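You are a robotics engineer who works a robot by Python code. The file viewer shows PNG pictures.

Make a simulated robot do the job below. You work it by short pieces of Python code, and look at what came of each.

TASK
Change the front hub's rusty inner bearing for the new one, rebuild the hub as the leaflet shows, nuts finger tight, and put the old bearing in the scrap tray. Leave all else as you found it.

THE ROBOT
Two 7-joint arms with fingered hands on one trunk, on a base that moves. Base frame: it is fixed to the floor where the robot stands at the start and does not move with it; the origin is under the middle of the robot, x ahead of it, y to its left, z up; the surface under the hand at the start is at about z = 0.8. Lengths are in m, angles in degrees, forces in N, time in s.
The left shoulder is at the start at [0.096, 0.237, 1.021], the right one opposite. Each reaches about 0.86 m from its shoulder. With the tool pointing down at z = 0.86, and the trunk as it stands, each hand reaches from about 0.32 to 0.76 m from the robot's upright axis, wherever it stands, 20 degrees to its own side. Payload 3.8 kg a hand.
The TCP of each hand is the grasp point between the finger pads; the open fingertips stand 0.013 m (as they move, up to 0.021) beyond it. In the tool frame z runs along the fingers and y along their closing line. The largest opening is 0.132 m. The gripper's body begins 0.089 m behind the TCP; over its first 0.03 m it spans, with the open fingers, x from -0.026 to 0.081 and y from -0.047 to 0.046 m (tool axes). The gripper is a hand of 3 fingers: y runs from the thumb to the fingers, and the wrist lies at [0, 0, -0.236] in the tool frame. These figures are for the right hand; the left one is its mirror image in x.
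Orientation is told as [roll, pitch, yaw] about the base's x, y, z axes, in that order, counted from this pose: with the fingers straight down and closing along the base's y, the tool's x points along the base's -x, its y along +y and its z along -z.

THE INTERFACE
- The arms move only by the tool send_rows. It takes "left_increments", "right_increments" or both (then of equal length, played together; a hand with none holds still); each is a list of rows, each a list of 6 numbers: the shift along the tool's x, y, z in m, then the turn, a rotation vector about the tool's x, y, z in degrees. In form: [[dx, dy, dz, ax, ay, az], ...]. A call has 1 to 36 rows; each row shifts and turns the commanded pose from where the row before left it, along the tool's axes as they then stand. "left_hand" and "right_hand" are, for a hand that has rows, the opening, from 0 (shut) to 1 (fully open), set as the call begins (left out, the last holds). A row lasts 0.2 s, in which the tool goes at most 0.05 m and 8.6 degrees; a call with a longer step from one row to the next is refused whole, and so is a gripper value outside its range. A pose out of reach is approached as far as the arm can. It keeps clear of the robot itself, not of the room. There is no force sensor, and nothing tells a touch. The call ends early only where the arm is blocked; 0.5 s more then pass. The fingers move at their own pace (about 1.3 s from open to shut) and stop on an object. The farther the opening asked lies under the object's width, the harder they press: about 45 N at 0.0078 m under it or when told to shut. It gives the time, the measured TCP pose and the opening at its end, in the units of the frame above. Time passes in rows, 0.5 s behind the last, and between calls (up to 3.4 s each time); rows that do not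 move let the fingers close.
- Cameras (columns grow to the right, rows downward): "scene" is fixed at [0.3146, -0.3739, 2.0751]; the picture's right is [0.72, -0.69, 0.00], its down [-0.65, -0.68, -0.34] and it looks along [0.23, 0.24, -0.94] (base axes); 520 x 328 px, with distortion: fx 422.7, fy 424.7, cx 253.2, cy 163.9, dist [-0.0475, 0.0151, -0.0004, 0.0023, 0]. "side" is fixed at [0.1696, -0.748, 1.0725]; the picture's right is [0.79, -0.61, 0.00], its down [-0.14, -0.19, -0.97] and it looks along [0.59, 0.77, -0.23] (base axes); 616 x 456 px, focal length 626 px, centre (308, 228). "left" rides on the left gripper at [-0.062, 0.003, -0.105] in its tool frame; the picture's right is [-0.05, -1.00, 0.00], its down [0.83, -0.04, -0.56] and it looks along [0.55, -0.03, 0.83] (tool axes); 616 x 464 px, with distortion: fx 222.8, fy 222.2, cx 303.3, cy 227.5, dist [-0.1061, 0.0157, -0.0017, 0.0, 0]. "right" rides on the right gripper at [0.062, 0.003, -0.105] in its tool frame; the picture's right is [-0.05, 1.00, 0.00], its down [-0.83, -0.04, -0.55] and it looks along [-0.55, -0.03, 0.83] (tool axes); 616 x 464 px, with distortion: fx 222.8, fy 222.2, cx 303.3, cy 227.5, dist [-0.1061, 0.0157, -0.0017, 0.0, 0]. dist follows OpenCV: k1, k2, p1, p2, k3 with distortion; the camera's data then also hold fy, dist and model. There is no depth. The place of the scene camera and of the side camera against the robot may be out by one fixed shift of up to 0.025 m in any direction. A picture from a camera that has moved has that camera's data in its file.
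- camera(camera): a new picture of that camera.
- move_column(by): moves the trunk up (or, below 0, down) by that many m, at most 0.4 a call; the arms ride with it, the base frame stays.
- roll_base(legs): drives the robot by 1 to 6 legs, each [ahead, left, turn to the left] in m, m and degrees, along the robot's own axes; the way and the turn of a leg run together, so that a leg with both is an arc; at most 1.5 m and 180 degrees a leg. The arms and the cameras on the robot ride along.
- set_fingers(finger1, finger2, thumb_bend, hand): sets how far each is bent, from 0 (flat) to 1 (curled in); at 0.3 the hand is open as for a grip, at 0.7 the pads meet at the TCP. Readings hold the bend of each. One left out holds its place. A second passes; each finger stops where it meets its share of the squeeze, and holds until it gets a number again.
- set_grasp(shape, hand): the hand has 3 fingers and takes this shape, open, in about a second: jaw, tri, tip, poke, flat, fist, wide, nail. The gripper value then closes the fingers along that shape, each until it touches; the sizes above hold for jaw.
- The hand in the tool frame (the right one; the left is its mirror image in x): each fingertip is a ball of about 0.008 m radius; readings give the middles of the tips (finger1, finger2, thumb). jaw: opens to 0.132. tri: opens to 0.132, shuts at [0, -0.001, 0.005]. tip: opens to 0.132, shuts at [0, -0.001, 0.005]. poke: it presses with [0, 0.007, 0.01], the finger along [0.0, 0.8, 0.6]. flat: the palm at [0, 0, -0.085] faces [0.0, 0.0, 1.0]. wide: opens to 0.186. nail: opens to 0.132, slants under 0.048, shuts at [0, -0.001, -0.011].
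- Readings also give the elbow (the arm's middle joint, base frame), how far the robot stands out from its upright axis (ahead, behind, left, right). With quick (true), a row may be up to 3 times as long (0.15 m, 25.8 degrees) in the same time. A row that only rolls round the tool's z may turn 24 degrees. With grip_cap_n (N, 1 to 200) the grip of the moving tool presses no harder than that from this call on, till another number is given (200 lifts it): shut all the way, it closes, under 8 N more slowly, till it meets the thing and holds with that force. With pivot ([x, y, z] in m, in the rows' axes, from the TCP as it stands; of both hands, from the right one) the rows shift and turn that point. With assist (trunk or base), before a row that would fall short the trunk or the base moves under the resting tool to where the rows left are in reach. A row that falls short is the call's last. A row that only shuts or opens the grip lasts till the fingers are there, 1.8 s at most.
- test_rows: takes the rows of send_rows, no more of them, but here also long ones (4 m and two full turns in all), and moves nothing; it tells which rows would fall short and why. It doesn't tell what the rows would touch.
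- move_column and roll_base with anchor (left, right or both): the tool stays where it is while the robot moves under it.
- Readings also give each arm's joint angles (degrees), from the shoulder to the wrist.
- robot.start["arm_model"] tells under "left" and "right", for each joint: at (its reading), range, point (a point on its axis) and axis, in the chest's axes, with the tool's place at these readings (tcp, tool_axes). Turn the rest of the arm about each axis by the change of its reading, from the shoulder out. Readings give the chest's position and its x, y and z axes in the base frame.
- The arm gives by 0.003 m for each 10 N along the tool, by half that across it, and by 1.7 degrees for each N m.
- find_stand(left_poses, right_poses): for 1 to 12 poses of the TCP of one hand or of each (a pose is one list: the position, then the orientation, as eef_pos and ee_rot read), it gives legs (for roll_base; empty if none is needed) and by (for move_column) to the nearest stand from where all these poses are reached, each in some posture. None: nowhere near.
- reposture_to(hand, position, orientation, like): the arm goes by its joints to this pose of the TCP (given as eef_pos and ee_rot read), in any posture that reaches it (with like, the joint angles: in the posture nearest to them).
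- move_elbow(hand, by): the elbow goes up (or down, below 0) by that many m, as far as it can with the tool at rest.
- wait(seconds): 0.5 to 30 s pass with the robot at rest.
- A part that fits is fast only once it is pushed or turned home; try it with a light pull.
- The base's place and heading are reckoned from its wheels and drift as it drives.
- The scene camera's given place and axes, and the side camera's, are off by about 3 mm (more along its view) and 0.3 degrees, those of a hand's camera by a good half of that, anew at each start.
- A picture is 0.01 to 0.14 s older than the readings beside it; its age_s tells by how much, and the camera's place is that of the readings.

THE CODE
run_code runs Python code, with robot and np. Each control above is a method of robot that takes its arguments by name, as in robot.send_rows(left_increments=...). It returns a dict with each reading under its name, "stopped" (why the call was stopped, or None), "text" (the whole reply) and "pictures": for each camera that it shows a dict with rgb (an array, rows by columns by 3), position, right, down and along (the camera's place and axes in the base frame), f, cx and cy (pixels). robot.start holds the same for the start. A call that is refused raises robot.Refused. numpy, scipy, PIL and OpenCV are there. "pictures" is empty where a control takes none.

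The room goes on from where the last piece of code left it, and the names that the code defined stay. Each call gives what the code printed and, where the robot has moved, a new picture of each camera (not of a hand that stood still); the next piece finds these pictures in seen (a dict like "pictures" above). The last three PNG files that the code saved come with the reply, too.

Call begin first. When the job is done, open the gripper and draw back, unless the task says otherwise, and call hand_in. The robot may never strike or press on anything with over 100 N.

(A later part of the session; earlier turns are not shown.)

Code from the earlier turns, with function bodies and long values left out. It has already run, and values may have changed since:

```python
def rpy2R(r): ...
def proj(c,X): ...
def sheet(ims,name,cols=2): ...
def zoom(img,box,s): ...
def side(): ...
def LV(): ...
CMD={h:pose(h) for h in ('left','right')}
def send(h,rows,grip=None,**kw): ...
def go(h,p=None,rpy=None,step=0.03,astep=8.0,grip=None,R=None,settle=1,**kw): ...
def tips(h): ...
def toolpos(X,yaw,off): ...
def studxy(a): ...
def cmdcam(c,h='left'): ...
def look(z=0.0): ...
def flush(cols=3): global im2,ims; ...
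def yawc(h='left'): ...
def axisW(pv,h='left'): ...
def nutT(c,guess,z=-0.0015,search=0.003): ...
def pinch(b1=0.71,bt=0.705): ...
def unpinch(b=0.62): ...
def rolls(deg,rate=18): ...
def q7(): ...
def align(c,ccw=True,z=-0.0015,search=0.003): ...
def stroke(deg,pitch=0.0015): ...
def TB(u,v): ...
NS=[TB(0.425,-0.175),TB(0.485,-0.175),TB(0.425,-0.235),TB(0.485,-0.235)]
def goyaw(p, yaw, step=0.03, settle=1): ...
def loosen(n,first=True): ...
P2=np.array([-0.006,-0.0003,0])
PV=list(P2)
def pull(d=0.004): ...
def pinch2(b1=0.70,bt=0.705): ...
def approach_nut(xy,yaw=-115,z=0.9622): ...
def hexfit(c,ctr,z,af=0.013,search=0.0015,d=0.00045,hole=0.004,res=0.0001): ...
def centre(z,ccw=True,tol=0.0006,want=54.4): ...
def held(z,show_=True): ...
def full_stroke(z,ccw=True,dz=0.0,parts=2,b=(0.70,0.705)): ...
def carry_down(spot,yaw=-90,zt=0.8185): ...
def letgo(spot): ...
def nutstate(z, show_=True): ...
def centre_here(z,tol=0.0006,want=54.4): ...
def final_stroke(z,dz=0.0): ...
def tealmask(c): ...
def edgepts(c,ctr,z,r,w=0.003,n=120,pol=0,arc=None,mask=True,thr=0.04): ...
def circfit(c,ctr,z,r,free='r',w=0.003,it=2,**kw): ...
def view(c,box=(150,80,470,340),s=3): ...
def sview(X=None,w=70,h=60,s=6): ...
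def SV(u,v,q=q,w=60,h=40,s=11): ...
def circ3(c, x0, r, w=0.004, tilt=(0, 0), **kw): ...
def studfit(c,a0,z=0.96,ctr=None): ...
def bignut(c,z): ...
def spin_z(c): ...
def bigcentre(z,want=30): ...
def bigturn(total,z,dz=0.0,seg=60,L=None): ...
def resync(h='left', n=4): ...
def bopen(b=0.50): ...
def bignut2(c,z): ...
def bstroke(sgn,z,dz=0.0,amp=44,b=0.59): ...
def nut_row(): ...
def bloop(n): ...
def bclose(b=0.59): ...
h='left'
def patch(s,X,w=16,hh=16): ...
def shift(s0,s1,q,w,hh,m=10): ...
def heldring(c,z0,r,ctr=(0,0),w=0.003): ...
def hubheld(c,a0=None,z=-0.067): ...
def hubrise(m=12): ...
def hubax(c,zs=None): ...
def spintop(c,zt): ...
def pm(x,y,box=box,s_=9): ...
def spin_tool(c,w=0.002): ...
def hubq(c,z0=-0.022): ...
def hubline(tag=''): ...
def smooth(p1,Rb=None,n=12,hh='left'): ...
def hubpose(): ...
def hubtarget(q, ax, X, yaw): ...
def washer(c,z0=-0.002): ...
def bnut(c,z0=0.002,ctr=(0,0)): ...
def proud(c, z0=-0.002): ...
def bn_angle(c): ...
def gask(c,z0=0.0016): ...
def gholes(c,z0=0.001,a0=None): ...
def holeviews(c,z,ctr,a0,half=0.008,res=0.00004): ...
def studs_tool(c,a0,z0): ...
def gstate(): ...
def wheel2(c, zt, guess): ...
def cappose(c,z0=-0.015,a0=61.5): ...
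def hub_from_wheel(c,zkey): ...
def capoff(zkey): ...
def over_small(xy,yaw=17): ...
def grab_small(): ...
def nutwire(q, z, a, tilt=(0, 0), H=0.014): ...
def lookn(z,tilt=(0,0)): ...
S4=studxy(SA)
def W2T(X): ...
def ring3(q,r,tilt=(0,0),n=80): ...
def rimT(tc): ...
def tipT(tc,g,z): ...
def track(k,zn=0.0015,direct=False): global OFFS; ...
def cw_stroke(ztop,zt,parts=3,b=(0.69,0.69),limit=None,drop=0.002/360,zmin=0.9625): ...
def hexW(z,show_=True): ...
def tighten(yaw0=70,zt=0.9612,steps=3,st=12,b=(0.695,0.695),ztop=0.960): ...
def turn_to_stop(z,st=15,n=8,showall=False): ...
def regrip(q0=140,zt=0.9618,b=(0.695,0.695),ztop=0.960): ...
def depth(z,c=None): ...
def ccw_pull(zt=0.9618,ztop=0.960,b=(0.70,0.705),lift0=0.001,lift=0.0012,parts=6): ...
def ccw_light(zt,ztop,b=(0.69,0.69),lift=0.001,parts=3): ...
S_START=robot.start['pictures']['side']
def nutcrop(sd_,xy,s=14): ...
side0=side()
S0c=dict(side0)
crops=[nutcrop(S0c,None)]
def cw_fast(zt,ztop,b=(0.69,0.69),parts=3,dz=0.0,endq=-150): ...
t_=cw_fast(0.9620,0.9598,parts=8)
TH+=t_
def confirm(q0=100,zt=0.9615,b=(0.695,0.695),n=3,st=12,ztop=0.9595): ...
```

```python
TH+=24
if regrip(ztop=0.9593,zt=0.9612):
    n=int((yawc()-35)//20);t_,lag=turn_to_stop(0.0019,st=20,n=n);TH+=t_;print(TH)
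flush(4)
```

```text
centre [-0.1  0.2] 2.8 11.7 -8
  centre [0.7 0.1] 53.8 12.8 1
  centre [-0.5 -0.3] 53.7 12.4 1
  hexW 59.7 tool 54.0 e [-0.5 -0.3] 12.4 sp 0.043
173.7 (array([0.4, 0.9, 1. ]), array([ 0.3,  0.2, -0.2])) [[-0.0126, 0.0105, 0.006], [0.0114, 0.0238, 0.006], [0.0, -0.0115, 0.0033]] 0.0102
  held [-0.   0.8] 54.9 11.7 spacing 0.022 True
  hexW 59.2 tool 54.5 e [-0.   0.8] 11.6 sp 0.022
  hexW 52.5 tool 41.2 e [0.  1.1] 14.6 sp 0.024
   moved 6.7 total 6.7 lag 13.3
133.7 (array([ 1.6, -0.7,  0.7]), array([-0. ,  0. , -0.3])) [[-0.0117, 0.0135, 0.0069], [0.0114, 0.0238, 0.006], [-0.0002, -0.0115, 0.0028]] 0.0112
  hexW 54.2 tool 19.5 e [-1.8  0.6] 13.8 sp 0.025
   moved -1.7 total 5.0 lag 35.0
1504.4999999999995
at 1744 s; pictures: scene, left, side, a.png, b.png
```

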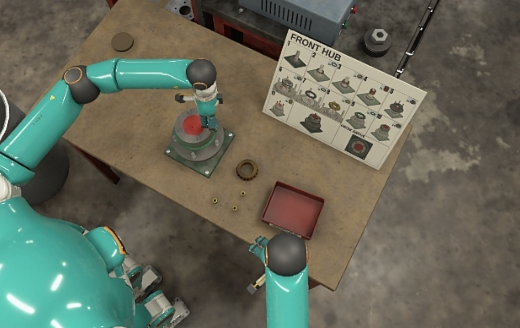

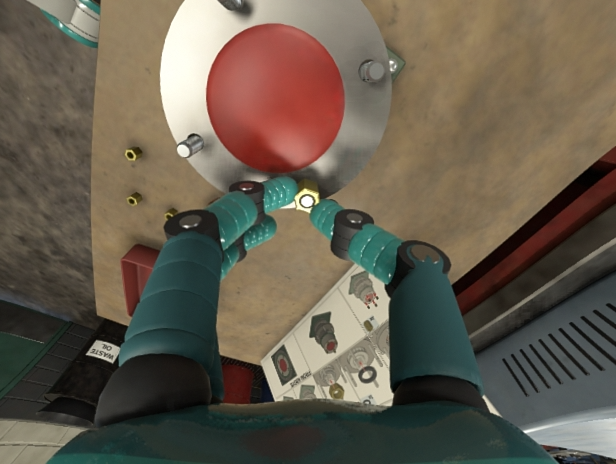

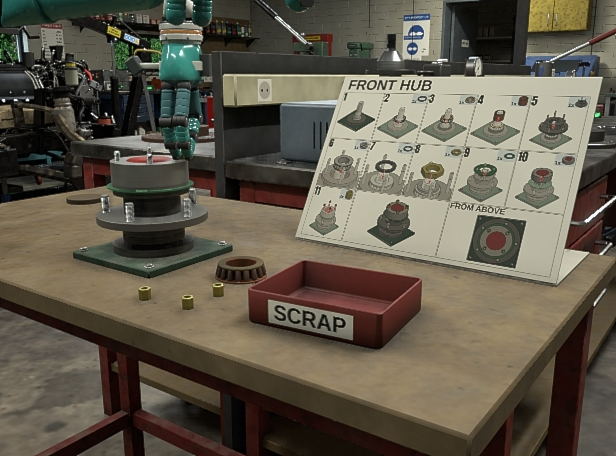

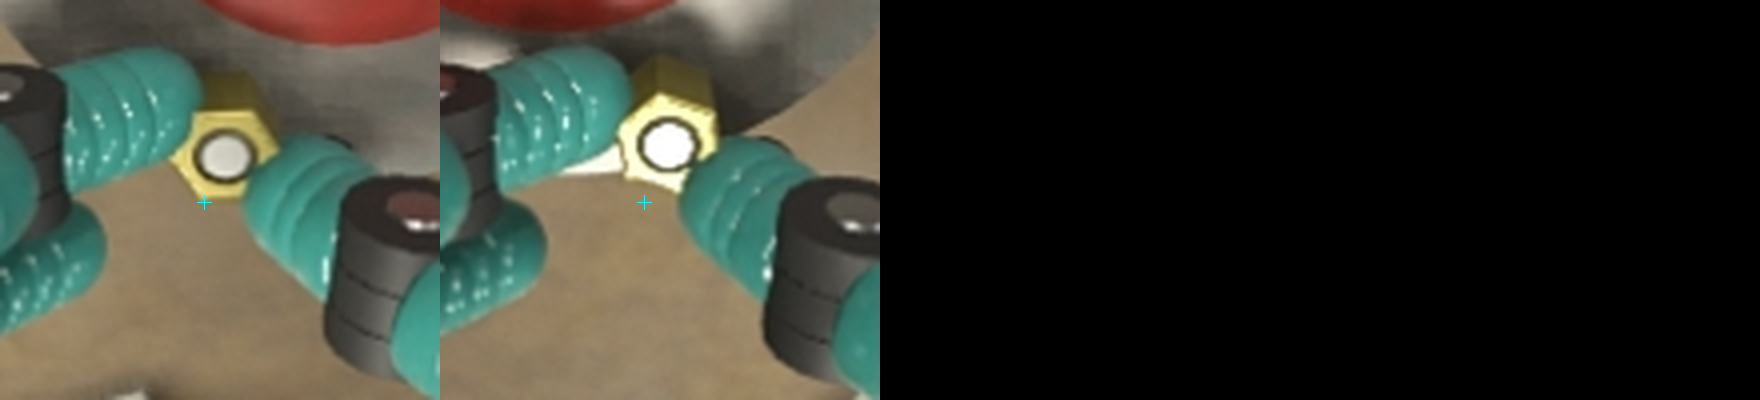

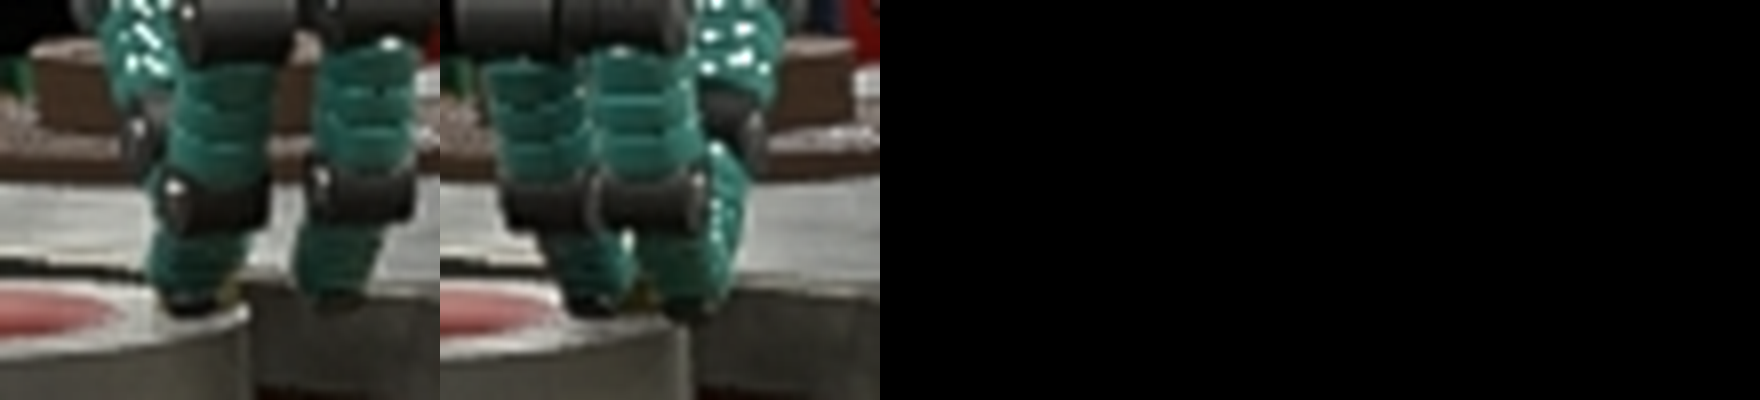

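```python
def slideoff(ztop=0.9593):
    send(h,[[0,0,-0.002,0,0,0]]*4+[[0]*6]);unpinch();send(h,[[0,0,CMD[h][0][2]-0.9645,0,0,0],[0]*6]);return hexW(0.9645-ztop,False)
slideoff()
for q0 in (60,-100):
    A=confirm(q0=q0,zt=0.9620,b=(0.695,0.695),n=3,st=10,ztop=0.9593);print(np.round(A,1));slideoff()
flush(4)
```

```text
hexW 54.3 tool 19.4 e [-1.   0.9] 14.3 sp 0.0435
  centre [-0.9  1.7] 46.1 14.3 8
  centre [ 0.2 -0. ] 52.7 14.8 2
  centre [ 0.4 -1.1] 53.0 15.0 1
  hexW 57.9 tool 53.2 e [0.1 0.4] 14.3 sp 0.0448
111.1 (array([ 1.3, -0.6,  1.2]), array([ 0.3,  0. , -0.2])) [[-0.0124, 0.0115, 0.006], [0.0114, 0.0238, 0.006], [0.0002, -0.0104, 0.004]] 0.0102
  held [0.4 0.6] 51.9 13.1 spacing 0.0219 True
  hexW 53.7 tool 57.4 e [0.4 0.6] 13.1 sp 0.0219
  hexW 56.5 tool 44.6 e [0.4 0.6] 12.9 sp 0.0233
  hexW 53.8 tool 37.3 e [0.1 0.4] 11.8 sp 0.0233
81.1 (array([ 0.4, -0.1,  1. ]), array([ 0.1, -0.1, -0.2])) [[-0.0123, 0.0121, 0.0053], [0.0114, 0.0238, 0.006], [-0.0002, -0.0129, 0.0027]] 0.012
  hexW 52.3 tool 28.8 e [0.4 0.4] 10.9 sp 0.025
[53.7 56.5 53.8 52.3]
  hexW 52.6 tool 28.5 e [-0.1  0.1] 12.3 sp 0.0438
  centre [0.7 0. ] 9.4 12.1 -15
  centre [-1.1  0.9] 53.9 11.3 0
  centre [-0.5 -1.1] 53.4 11.3 1
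  hexW 52.9 tool 53.5 e [ 0.2 -0.1] 11.1 sp 0.0434
-73.6 (array([0.4, 0.8, 1. ]), array([-0. ,  0.1, -0.3])) [[-0.0126, 0.0115, 0.0056], [0.0114, 0.0238, 0.006], [-0.0002, -0.0115, 0.0034]] 0.0103
  held [0.2 0.8] 54.2 9.4 spacing 0.023 True
  hexW 52.3 tool 54.1 e [0.2 0.8] 9.4 sp 0.023
  hexW 52.3 tool 44.1 e [0.5 1. ] 9.4 sp 0.0231
  hexW 50.2 tool 36.2 e [1.4 1.3] 9.4 sp 0.0231
-103.6 (array([-2.3, -2. ,  0.6]), array([-0.1,  0.3, -0.3])) [[-0.0109, 0.0112, 0.0056], [0.0114, 0.0238, 0.006], [-0.0002, -0.0115, 0.0034]] 0.0099
  hexW 49.8 tool 26.6 e [3.4 2.1] 8.8 sp 0.0227
[52.3 52.3 50.2 49.8]
  hexW 51.1 tool 25.3 e [0.5 0.2] 11.1 sp 0.0433
at 1772 s; pictures: scene, left, side, a.png, b.png
```

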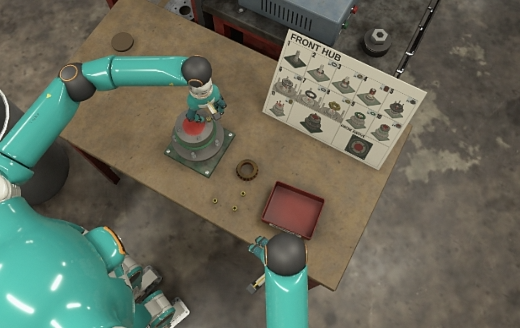

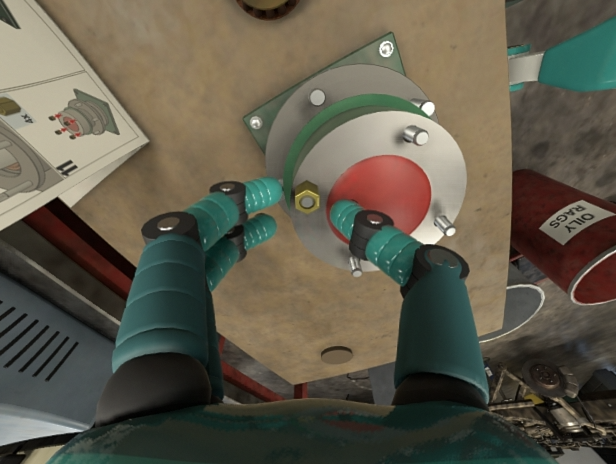

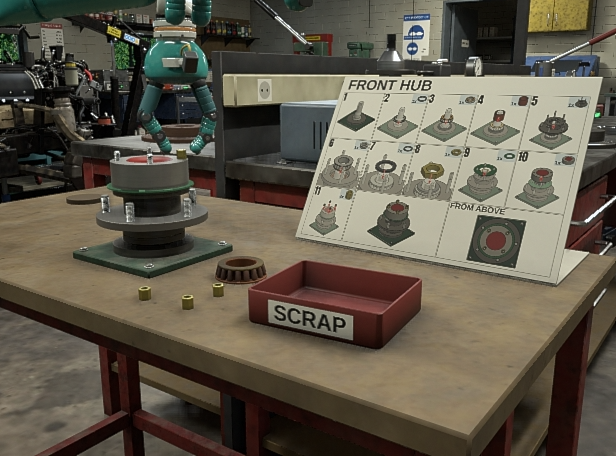

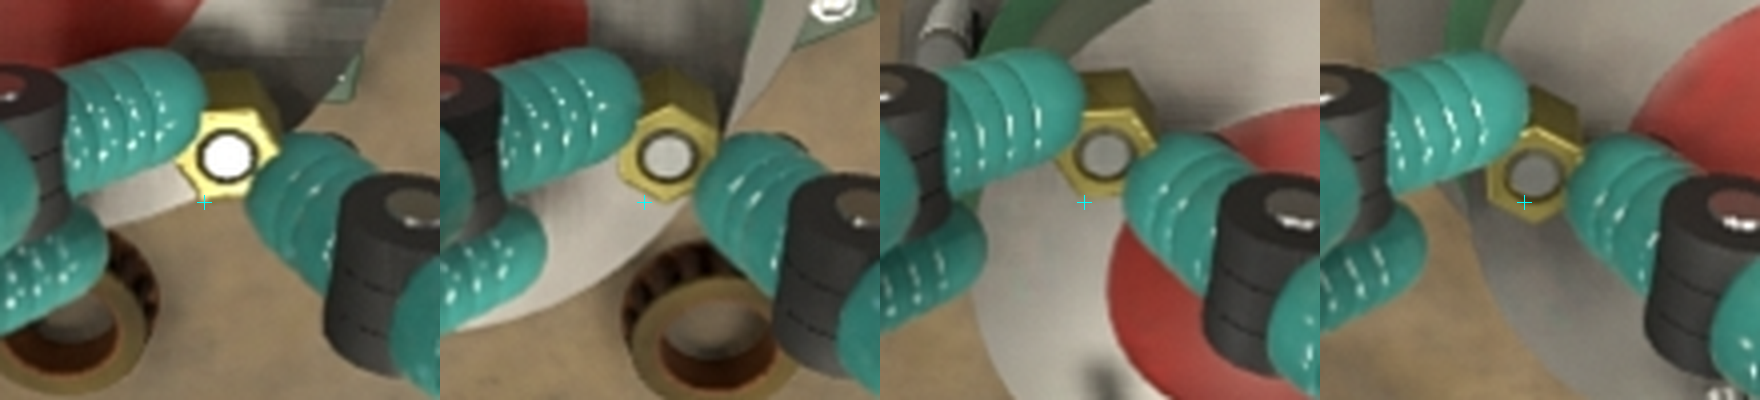

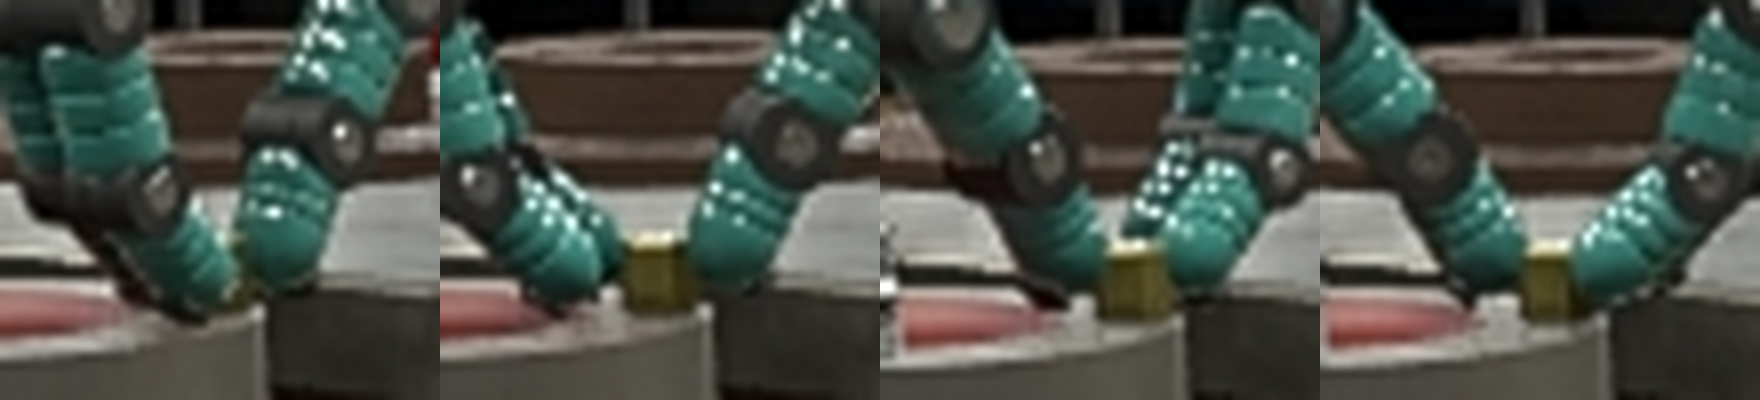

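```python
def grab_light():
    send(h,[[0]*6],grip_cap_n=5)
    p=CMD[h][0];go(h,[p[0],p[1],0.8150],step=0.002,settle=1)
    c=LV();q_,a,s_=nutT(c,P2,0.0015,0.005);e=q_-P2[:2];print('down',(e*1000).round(1),a,s_)
    if np.abs(e).max()>0.0015:
        send(h,[[e[0],e[1],0,0,0,0],[0]*6],pivot=PV)
    lookn(0.0015)
    for b in (0.66,0.67,0.68): pinch(b,b)
    lookn(0.0015)
    send(h,[[0,0,-0.002,0,0,0]]*2+[[0]*6],pivot=PV);pinch(0.685,0.685)
    send(h,[[0,0,-0.003,0,0,0]]*3+[[0]*6],pivot=PV);lookn(0.0015)
if over_small(NS[0]): grab_light()
flush(3)
```

```text
resync [-1.3  0.4  1.2] [ 0.26  0.18 -0.15] [0.2 0.4 0.8]
seen [3.3 2.8] 6.2 18.4 -12
  centre [0.3 0.6] 54.5 18.1 0
down [-0.1 -0.5] 54.8 18.0
[-0.1 -0.5] 54.6 18.1 [ 0.5  1.2 -0.4] [[-0.0119, 0.021, 0.0051], [-0.0003, -0.0223, 0.0041]] [0.62, 0.6, 0.62]
[-0.6  1.4] 55.5 18.6 [ 0.1  0.2 -0.1] [[-0.0121, 0.0182, 0.0048], [-0.0004, -0.0127, 0.0038]] [0.64, 0.6, 0.68]
[-2.7  0.1] 0.6 15.7 [ 0.3 -0.1 -0.2] [[-0.012, 0.0117, 0.0061], [0.0003, -0.012, 0.0045]] [0.67, 0.6, 0.68]
at 1792 s; pictures: scene, left, side, a.png, b.png
```

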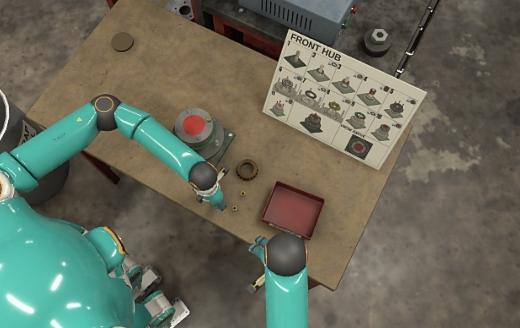

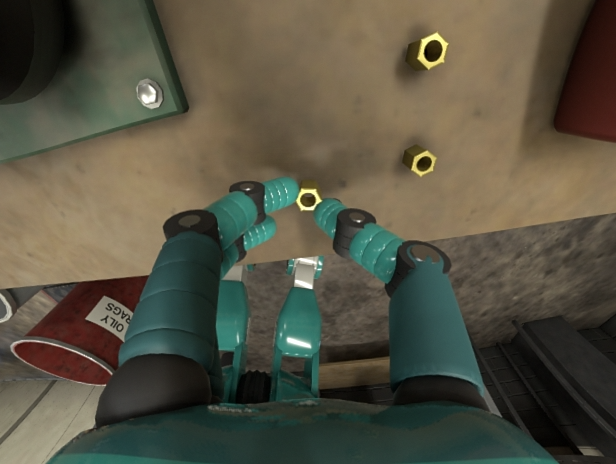

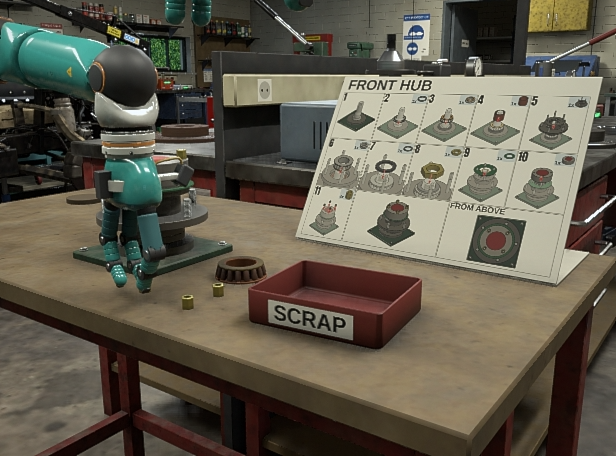

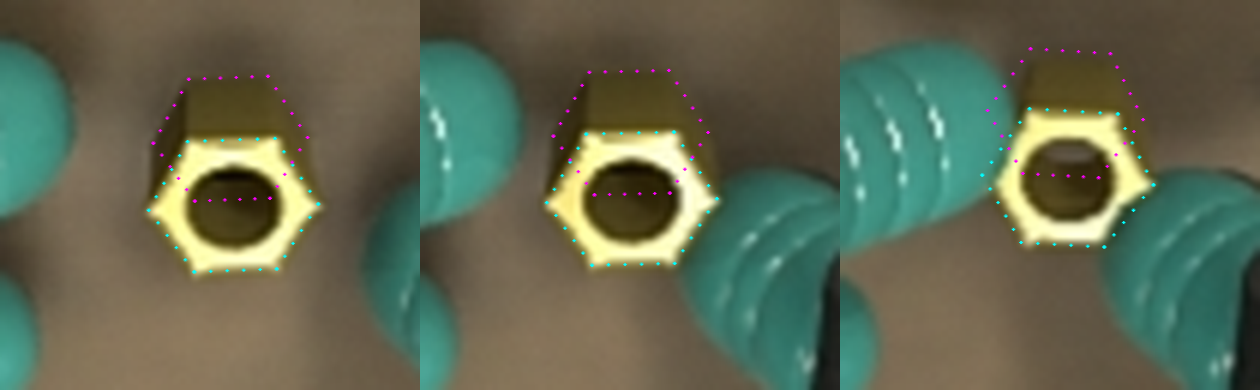

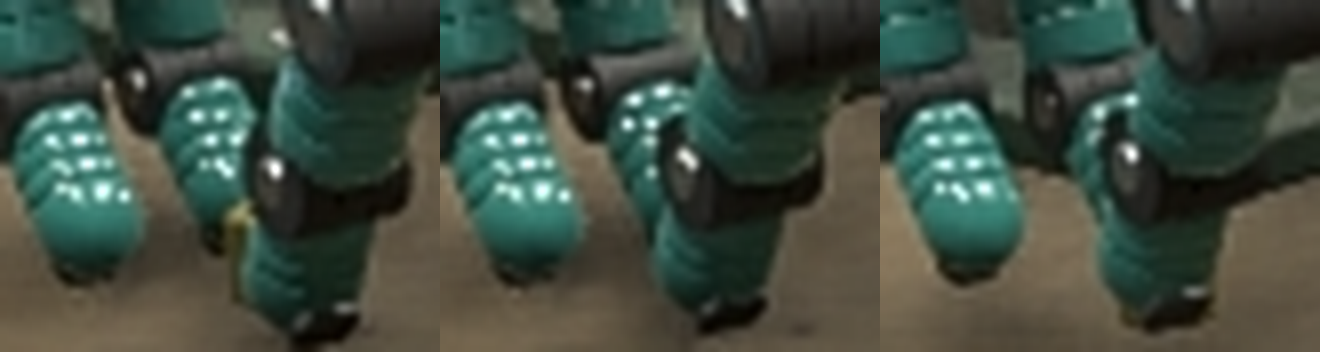

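```python
p=CMD[h][0];go(h,[p[0],p[1],0.8188],step=0.003,settle=1)
unpinch(0.66);unpinch(0.62);print(centre_here(0.0053))
def grab_light(zt=0.8162):
    z=zt-0.8135
    send(h,[[0]*6],grip_cap_n=5);pinch(0.645,0.645)
    p=CMD[h][0];go(h,[p[0],p[1],zt],step=0.002,settle=1)
    c=LV();q_,a,s_=nutT(c,P2,z,0.005);e=q_-P2[:2];print('down',(e*1000).round(1),a,s_)
    lookn(z)
    for b in (0.66,0.67,0.68): pinch(b,b)
    lookn(z);t=tips(h)
    if t[0,1]-t[2,1]>0.0275: print('not closed');return False
    send(h,[[0,0,-0.002,0,0,0]]*2+[[0]*6],pivot=PV);pinch(0.685,0.685)
    send(h,[[0,0,-0.003,0,0,0]]*3+[[0]*6],pivot=PV);lookn(z);return True
grab_light();flush(3)
```

```text
centre [-0.6 -0.6] 54.8 18.3 0
True
down [-0.7  0.6] 55.8 18.2
[-0.7  0.6] 55.6 18.3 [ 0.6 -0.2 -0.8] [[-0.0121, 0.0189, 0.0051], [0.0006, -0.0191, 0.0045]] [0.64, 0.6, 0.63]
[-0.6  0. ] 57.3 17.9 [ 0.5 -0.5 -0.4] [[-0.0122, 0.0121, 0.0055], [0.0004, -0.0125, 0.0044]] [0.67, 0.6, 0.69]
[-0.6 -0.5] 57.3 17.6 [2.3 0.2 0.7] [[-0.0121, 0.0118, 0.0059], [-0.0002, -0.0128, 0.0035]] [0.68, 0.6, 0.68]
at 1803 s; pictures: scene, side, a.png, b.png
```

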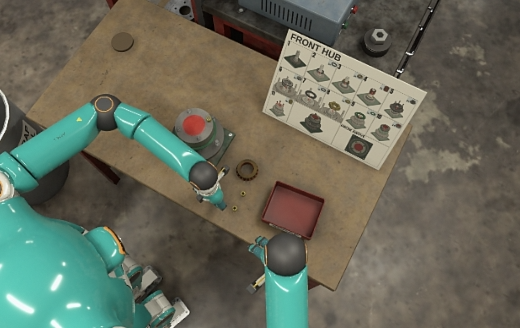

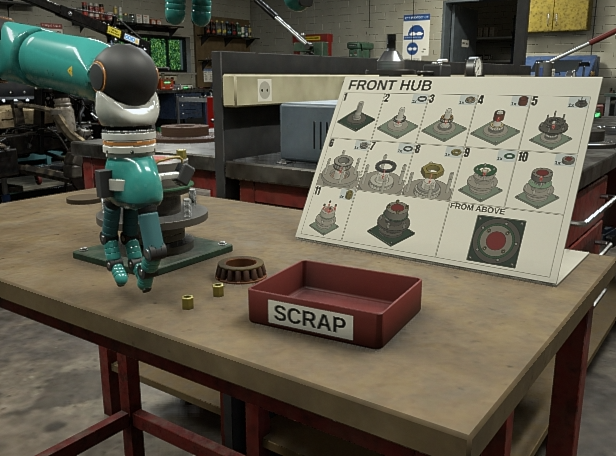

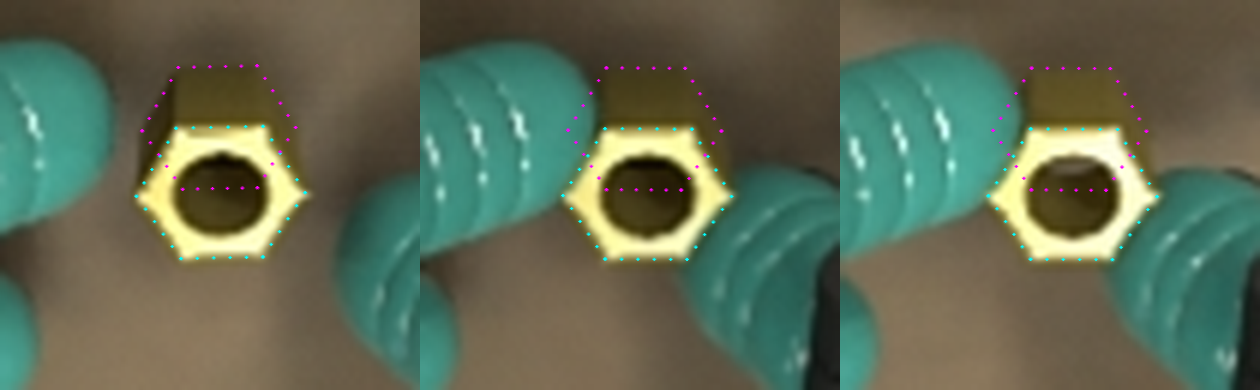

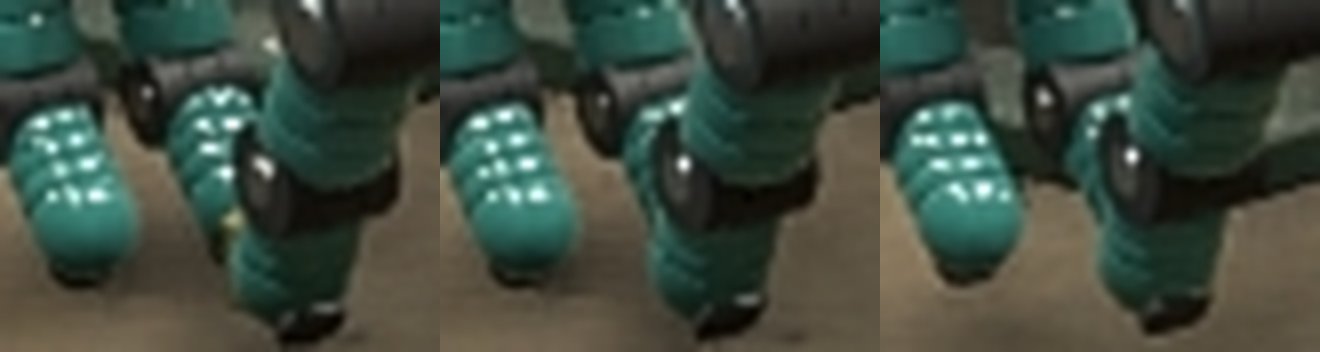

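```python
ZN=0.002
def carry_to(k,yaw=35):
    p=CMD[h][0];smooth([p[0],p[1],1.015],n=11)
    c=LV();qn,a,s_=nutT(c,P2,ZN,0.004);print(qn,a,s_)
    smooth(toolpos([*S4[k],1.01],yaw,[*qn,0]),rpy2R([0,0,yaw]),n=12);send(h,[[0]*6]*2)
    e=track(k,ZN,direct=True)
    send(h,[[e[0],e[1],0.008,0,0,0],[0]*6,[0]*6]);e=track(k,ZN,direct=True)
    if np.abs(e).max()>0.002: print('check');return
    send(h,[[e[0],e[1],0.008,0,0,0],[0,0,0.006,0,0,0],[0]*6,[0]*6]);e=track(k,ZN)
    send(h,[[e[0],e[1],0.005,0,0,0],[0,0,0.004,0,0,0],[0]*6,[0]*6]);e=track(k,ZN)
    return e
SA=-24.0;S4=studxy(SA);RIMO=np.zeros(3)
e=carry_to(2);flush(4)
```

```text
[-0.007  -0.0007] 57.5 16.5
  tip [-7.2 -1.2] [-7.3 -1.2] offs [24.  38.6] 45.5
z 1.01 nut [-7.1 -0.8] 57.1 16.3 rim [-31.3 -39.9  63. ] [0.5 0.5] 123 e [-0.1 -0.5] gap 33.0 [-0.3 -0.3 -0.8]
  tip [-8.6 -0.8] [-8.8 -0.7] offs [23.8 38.7] 45.5
z 1.002 nut [-7.1 -0.8] 57.2 16.1 rim [-32.5 -39.5  55.7] [0.6 0.3] 117 e [-1.5 -0. ] gap 25.7 [ 0.3 -1.  -2. ]
z 0.988 nut [-7.1 -0.8] 57.0 15.4 rim [-30.5 -39.2  41.8] [0.4 0.3] 111 e [0.5 0.3] gap 11.8 [ 1.  -0.9 -0.6]
z 0.979 nut [-7.1 -0.8] 57.2 15.2 rim [-30.7 -39.5  33.2] [ 0.5 -0.1] 105 e [ 0.3 -0. ] gap 3.2 [ 0.4 -0.9 -0.4]
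at 1811 s; pictures: scene, left, side, a.png, b.png
```

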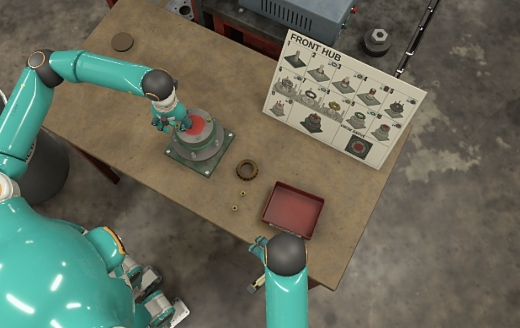

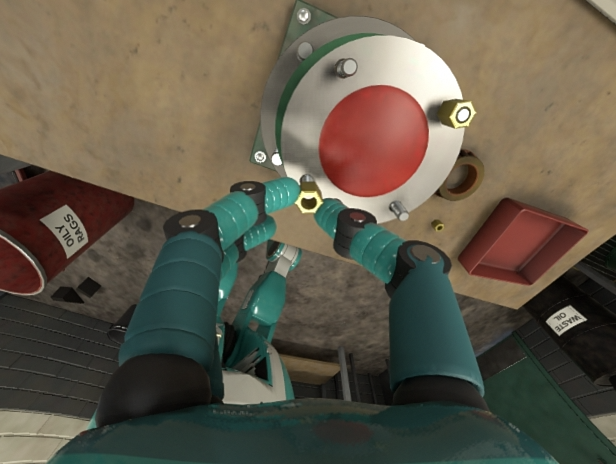

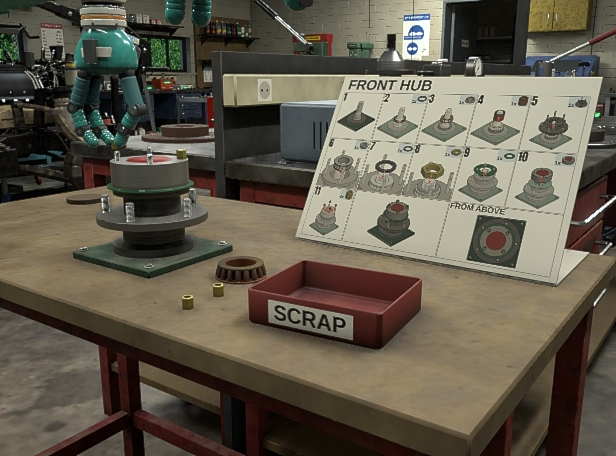

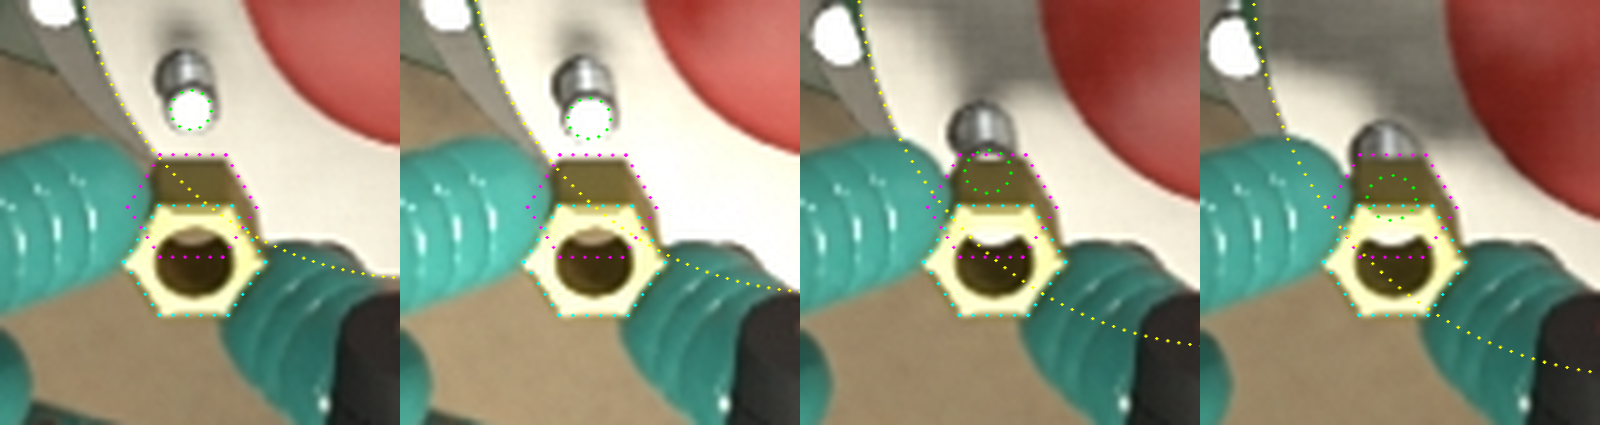

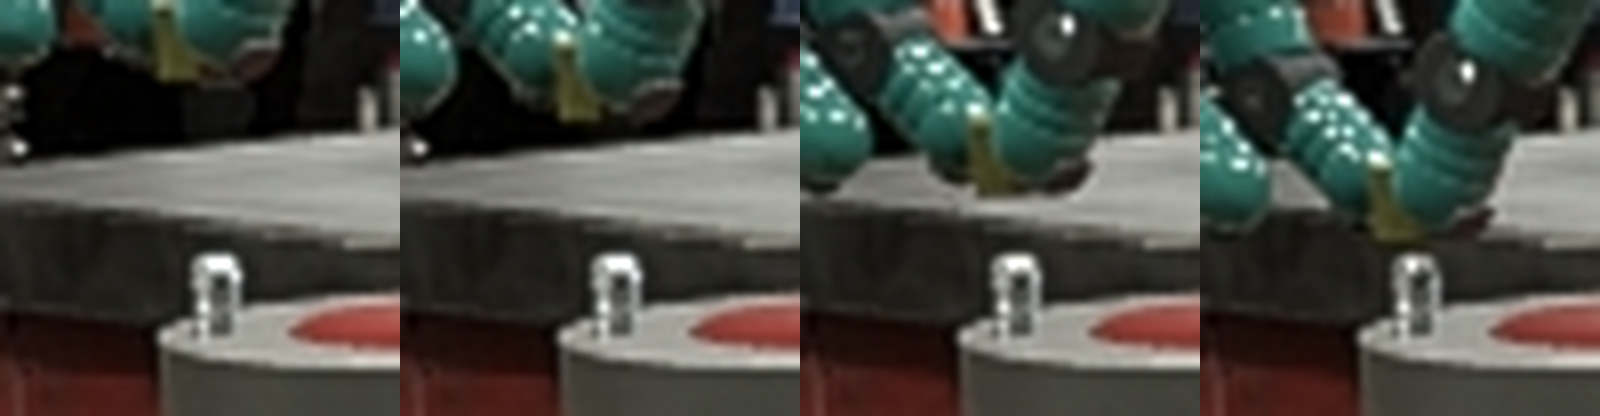

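```python
def lower_on(k,e):
    send(h,[[e[0]/2,e[1]/2,0.0025,0,0,0],[0,0,0.0025,0,0,0],[0]*6]);e=track(k,ZN)
    if np.abs(e).max()>0.002: print('check');return False
    send(h,[[e[0]/2,e[1]/2,0.002,0,0,0],[0,0,0.002,0,0,0],[0]*6]);e=track(k,ZN)
    if np.abs(e).max()>0.002: print('check');return False
    send(h,[[e[0]/2,e[1]/2,0.002,0,0,0],[0,0,0.0016,0,0,0],[0]*6]);e=track(k,ZN)
    return np.abs(e).max()<0.002
ok=lower_on(2,e+[0,-0.0006]);flush(4);print(ok)
```

```text
z 0.974 nut [-7.1 -0.8] 57.0 17.1 rim [-30.2 -38.7  28. ] [ 0.4 -0. ] 109 e [0.8 0.8] gap -2.0 [ 0.6 -1.5 -0.4]
z 0.97 nut [-7.1 -0.8] 57.1 16.8 rim [-30.8 -40.   24.4] [0.4 0.2] 106 e [ 0.1 -0.5] gap -5.6 [-0.1 -0.1  0.8]
z 0.9664 nut [-7.1 -0.8] 59.1 14.3 rim [-30.9 -39.4  19.8] [ 0.6 -0. ] 104 e [0.1 0.1] gap -10.2 [ 0.6  0.1 -1.9]
True
at 1814 s; pictures: scene, left, side, a.png, b.png
```

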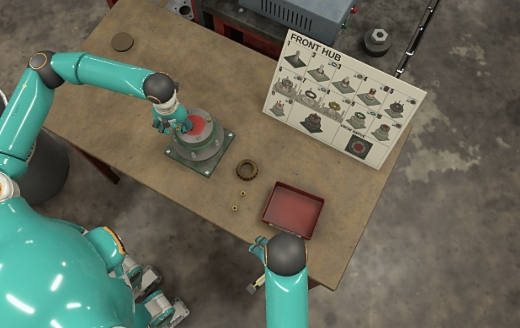

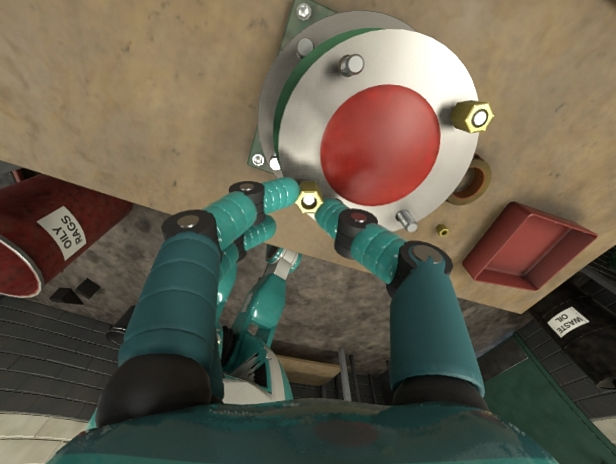

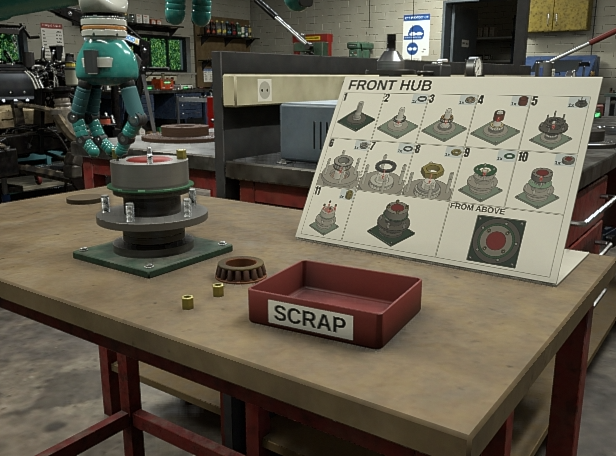

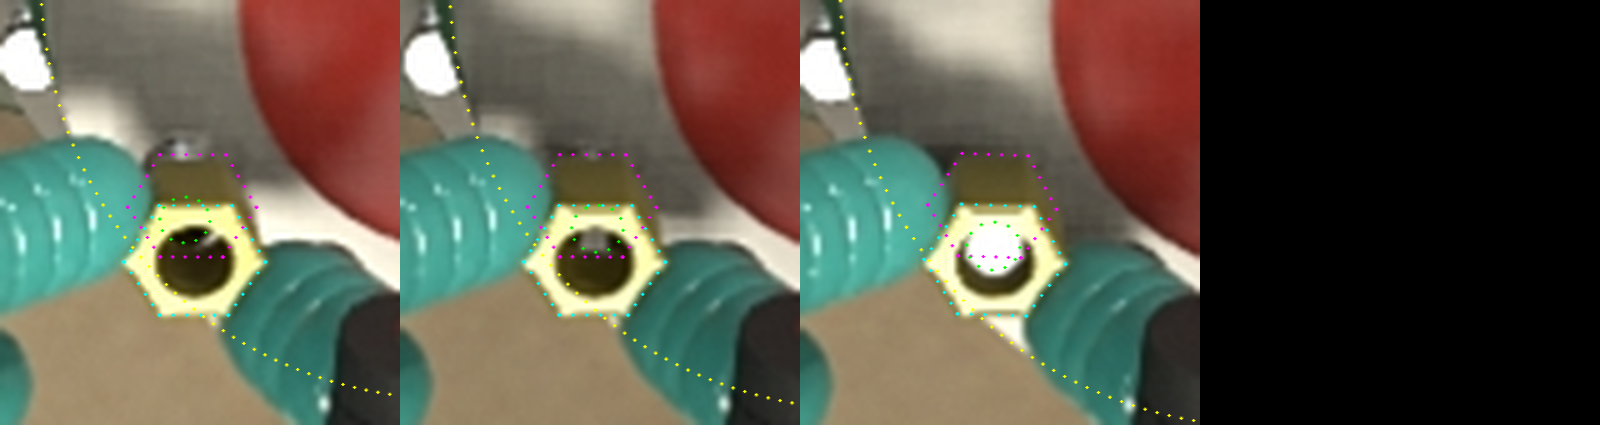

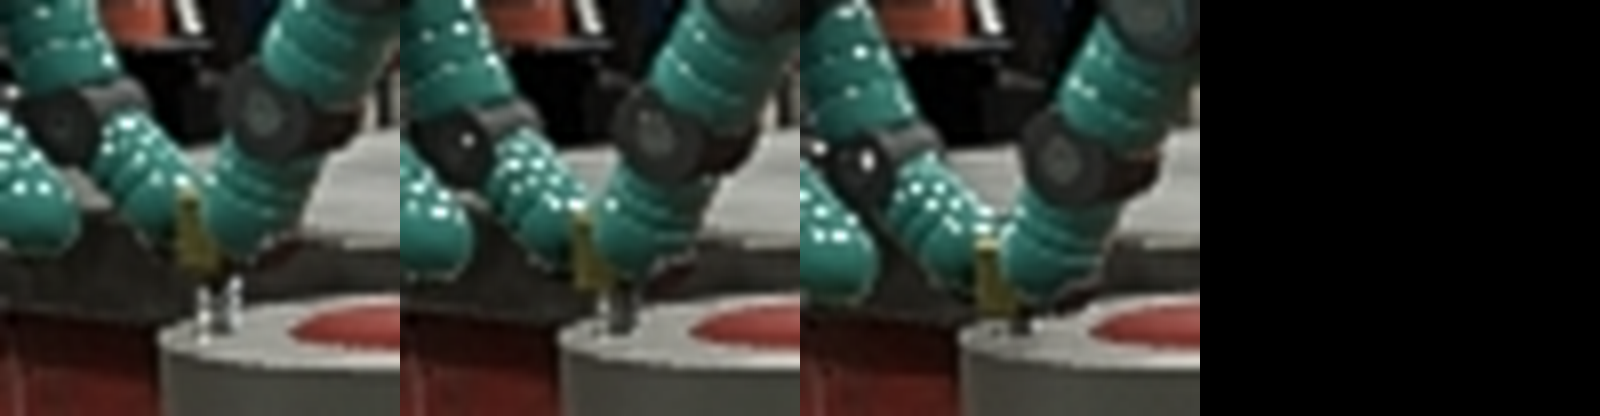

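```python
import io,contextlib
def quiet(fn,*a,**k):
    buf=io.StringIO()
    with contextlib.redirect_stdout(buf): r=fn(*a,**k)
    for l in buf.getvalue().split('\n'):
        if any(w in l for w in ('stroke','slip','weak','STOPPED','TXT','tip below','False','no grip')): print(l)
    return r
def run_down(TH,n):
    for k in range(n):
        ztop=0.9635-TH/360*0.001;zt=max(ztop+0.0008,0.9622)
        t_=quiet(cw_fast,zt,ztop,parts=5,endq=-162,dz=0.0005 if zt>0.9627 else 0)
        if t_ is None: print('failed');look();break
        TH+=t_;print('TH',round(TH));look()
    return TH
unpinch(0.66);unpinch(0.62);send(h,[[0]*6],grip_cap_n=20);look();hexW(0.0025,False)
TH=run_down(0,4);flush(3)
```

```text
35.0 (array([ 0.6,  0.3, -1.5]), array([ 0. , -0.2,  0.1])) [[-0.0117, 0.02, 0.0054], [0.0123, 0.0255, 0.0047], [-0.0009, -0.0222, 0.004]] 0.03
  hexW 36.3 tool 58.7 e [-0.8 -0.7] 13.4 sp 0.0422
  tip below nut top 1.32 mm; side 0.08 hexW 55.5 10.3
stroke 284 of 286
TH 284
-132.6 (array([0.7, 0.6, 0.5]), array([-0.1, -0.4, -0. ])) [[-0.0116, 0.0212, 0.005], [0.0123, 0.0255, 0.0047], [0.0003, -0.0219, 0.0038]] 0.0303
  tip below nut top 0.71 mm; side 0.04 hexW 51.6 10.5
stroke 304 of 302
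TH 588
-132.1 (array([0.4, 0.1, 1.6]), array([ 0.1, -0.1,  0.3])) [[-0.012, 0.0215, 0.0063], [0.0123, 0.0255, 0.0047], [0.0001, -0.0227, 0.0037]] 0.0302
  tip below nut top 0.09 mm; side -0.03 hexW 53.9 10.7
stroke 302 of 302
TH 890
-132.2 (array([ 0.4,  0.1, -0.9]), array([-0. ,  0. , -0.1])) [[-0.0125, 0.0202, 0.0051], [0.0123, 0.0255, 0.0047], [0.0007, -0.0213, 0.0042]] 0.0301
  slipping
  tip below nut top -0.02 mm; side -0.24 hexW 15.4 9.8
stroke 221 of 302
TH 1111
-71.6 (array([ 0.4, -0.5, -0.7]), array([-0.3, -0.2,  0. ])) [[-0.0123, 0.0209, 0.0045], [0.0123, 0.0255, 0.0047], [-0.0009, -0.0216, 0.0053]] 0.0293
at 1887 s; pictures: scene, left, side, a.png, b.png
```

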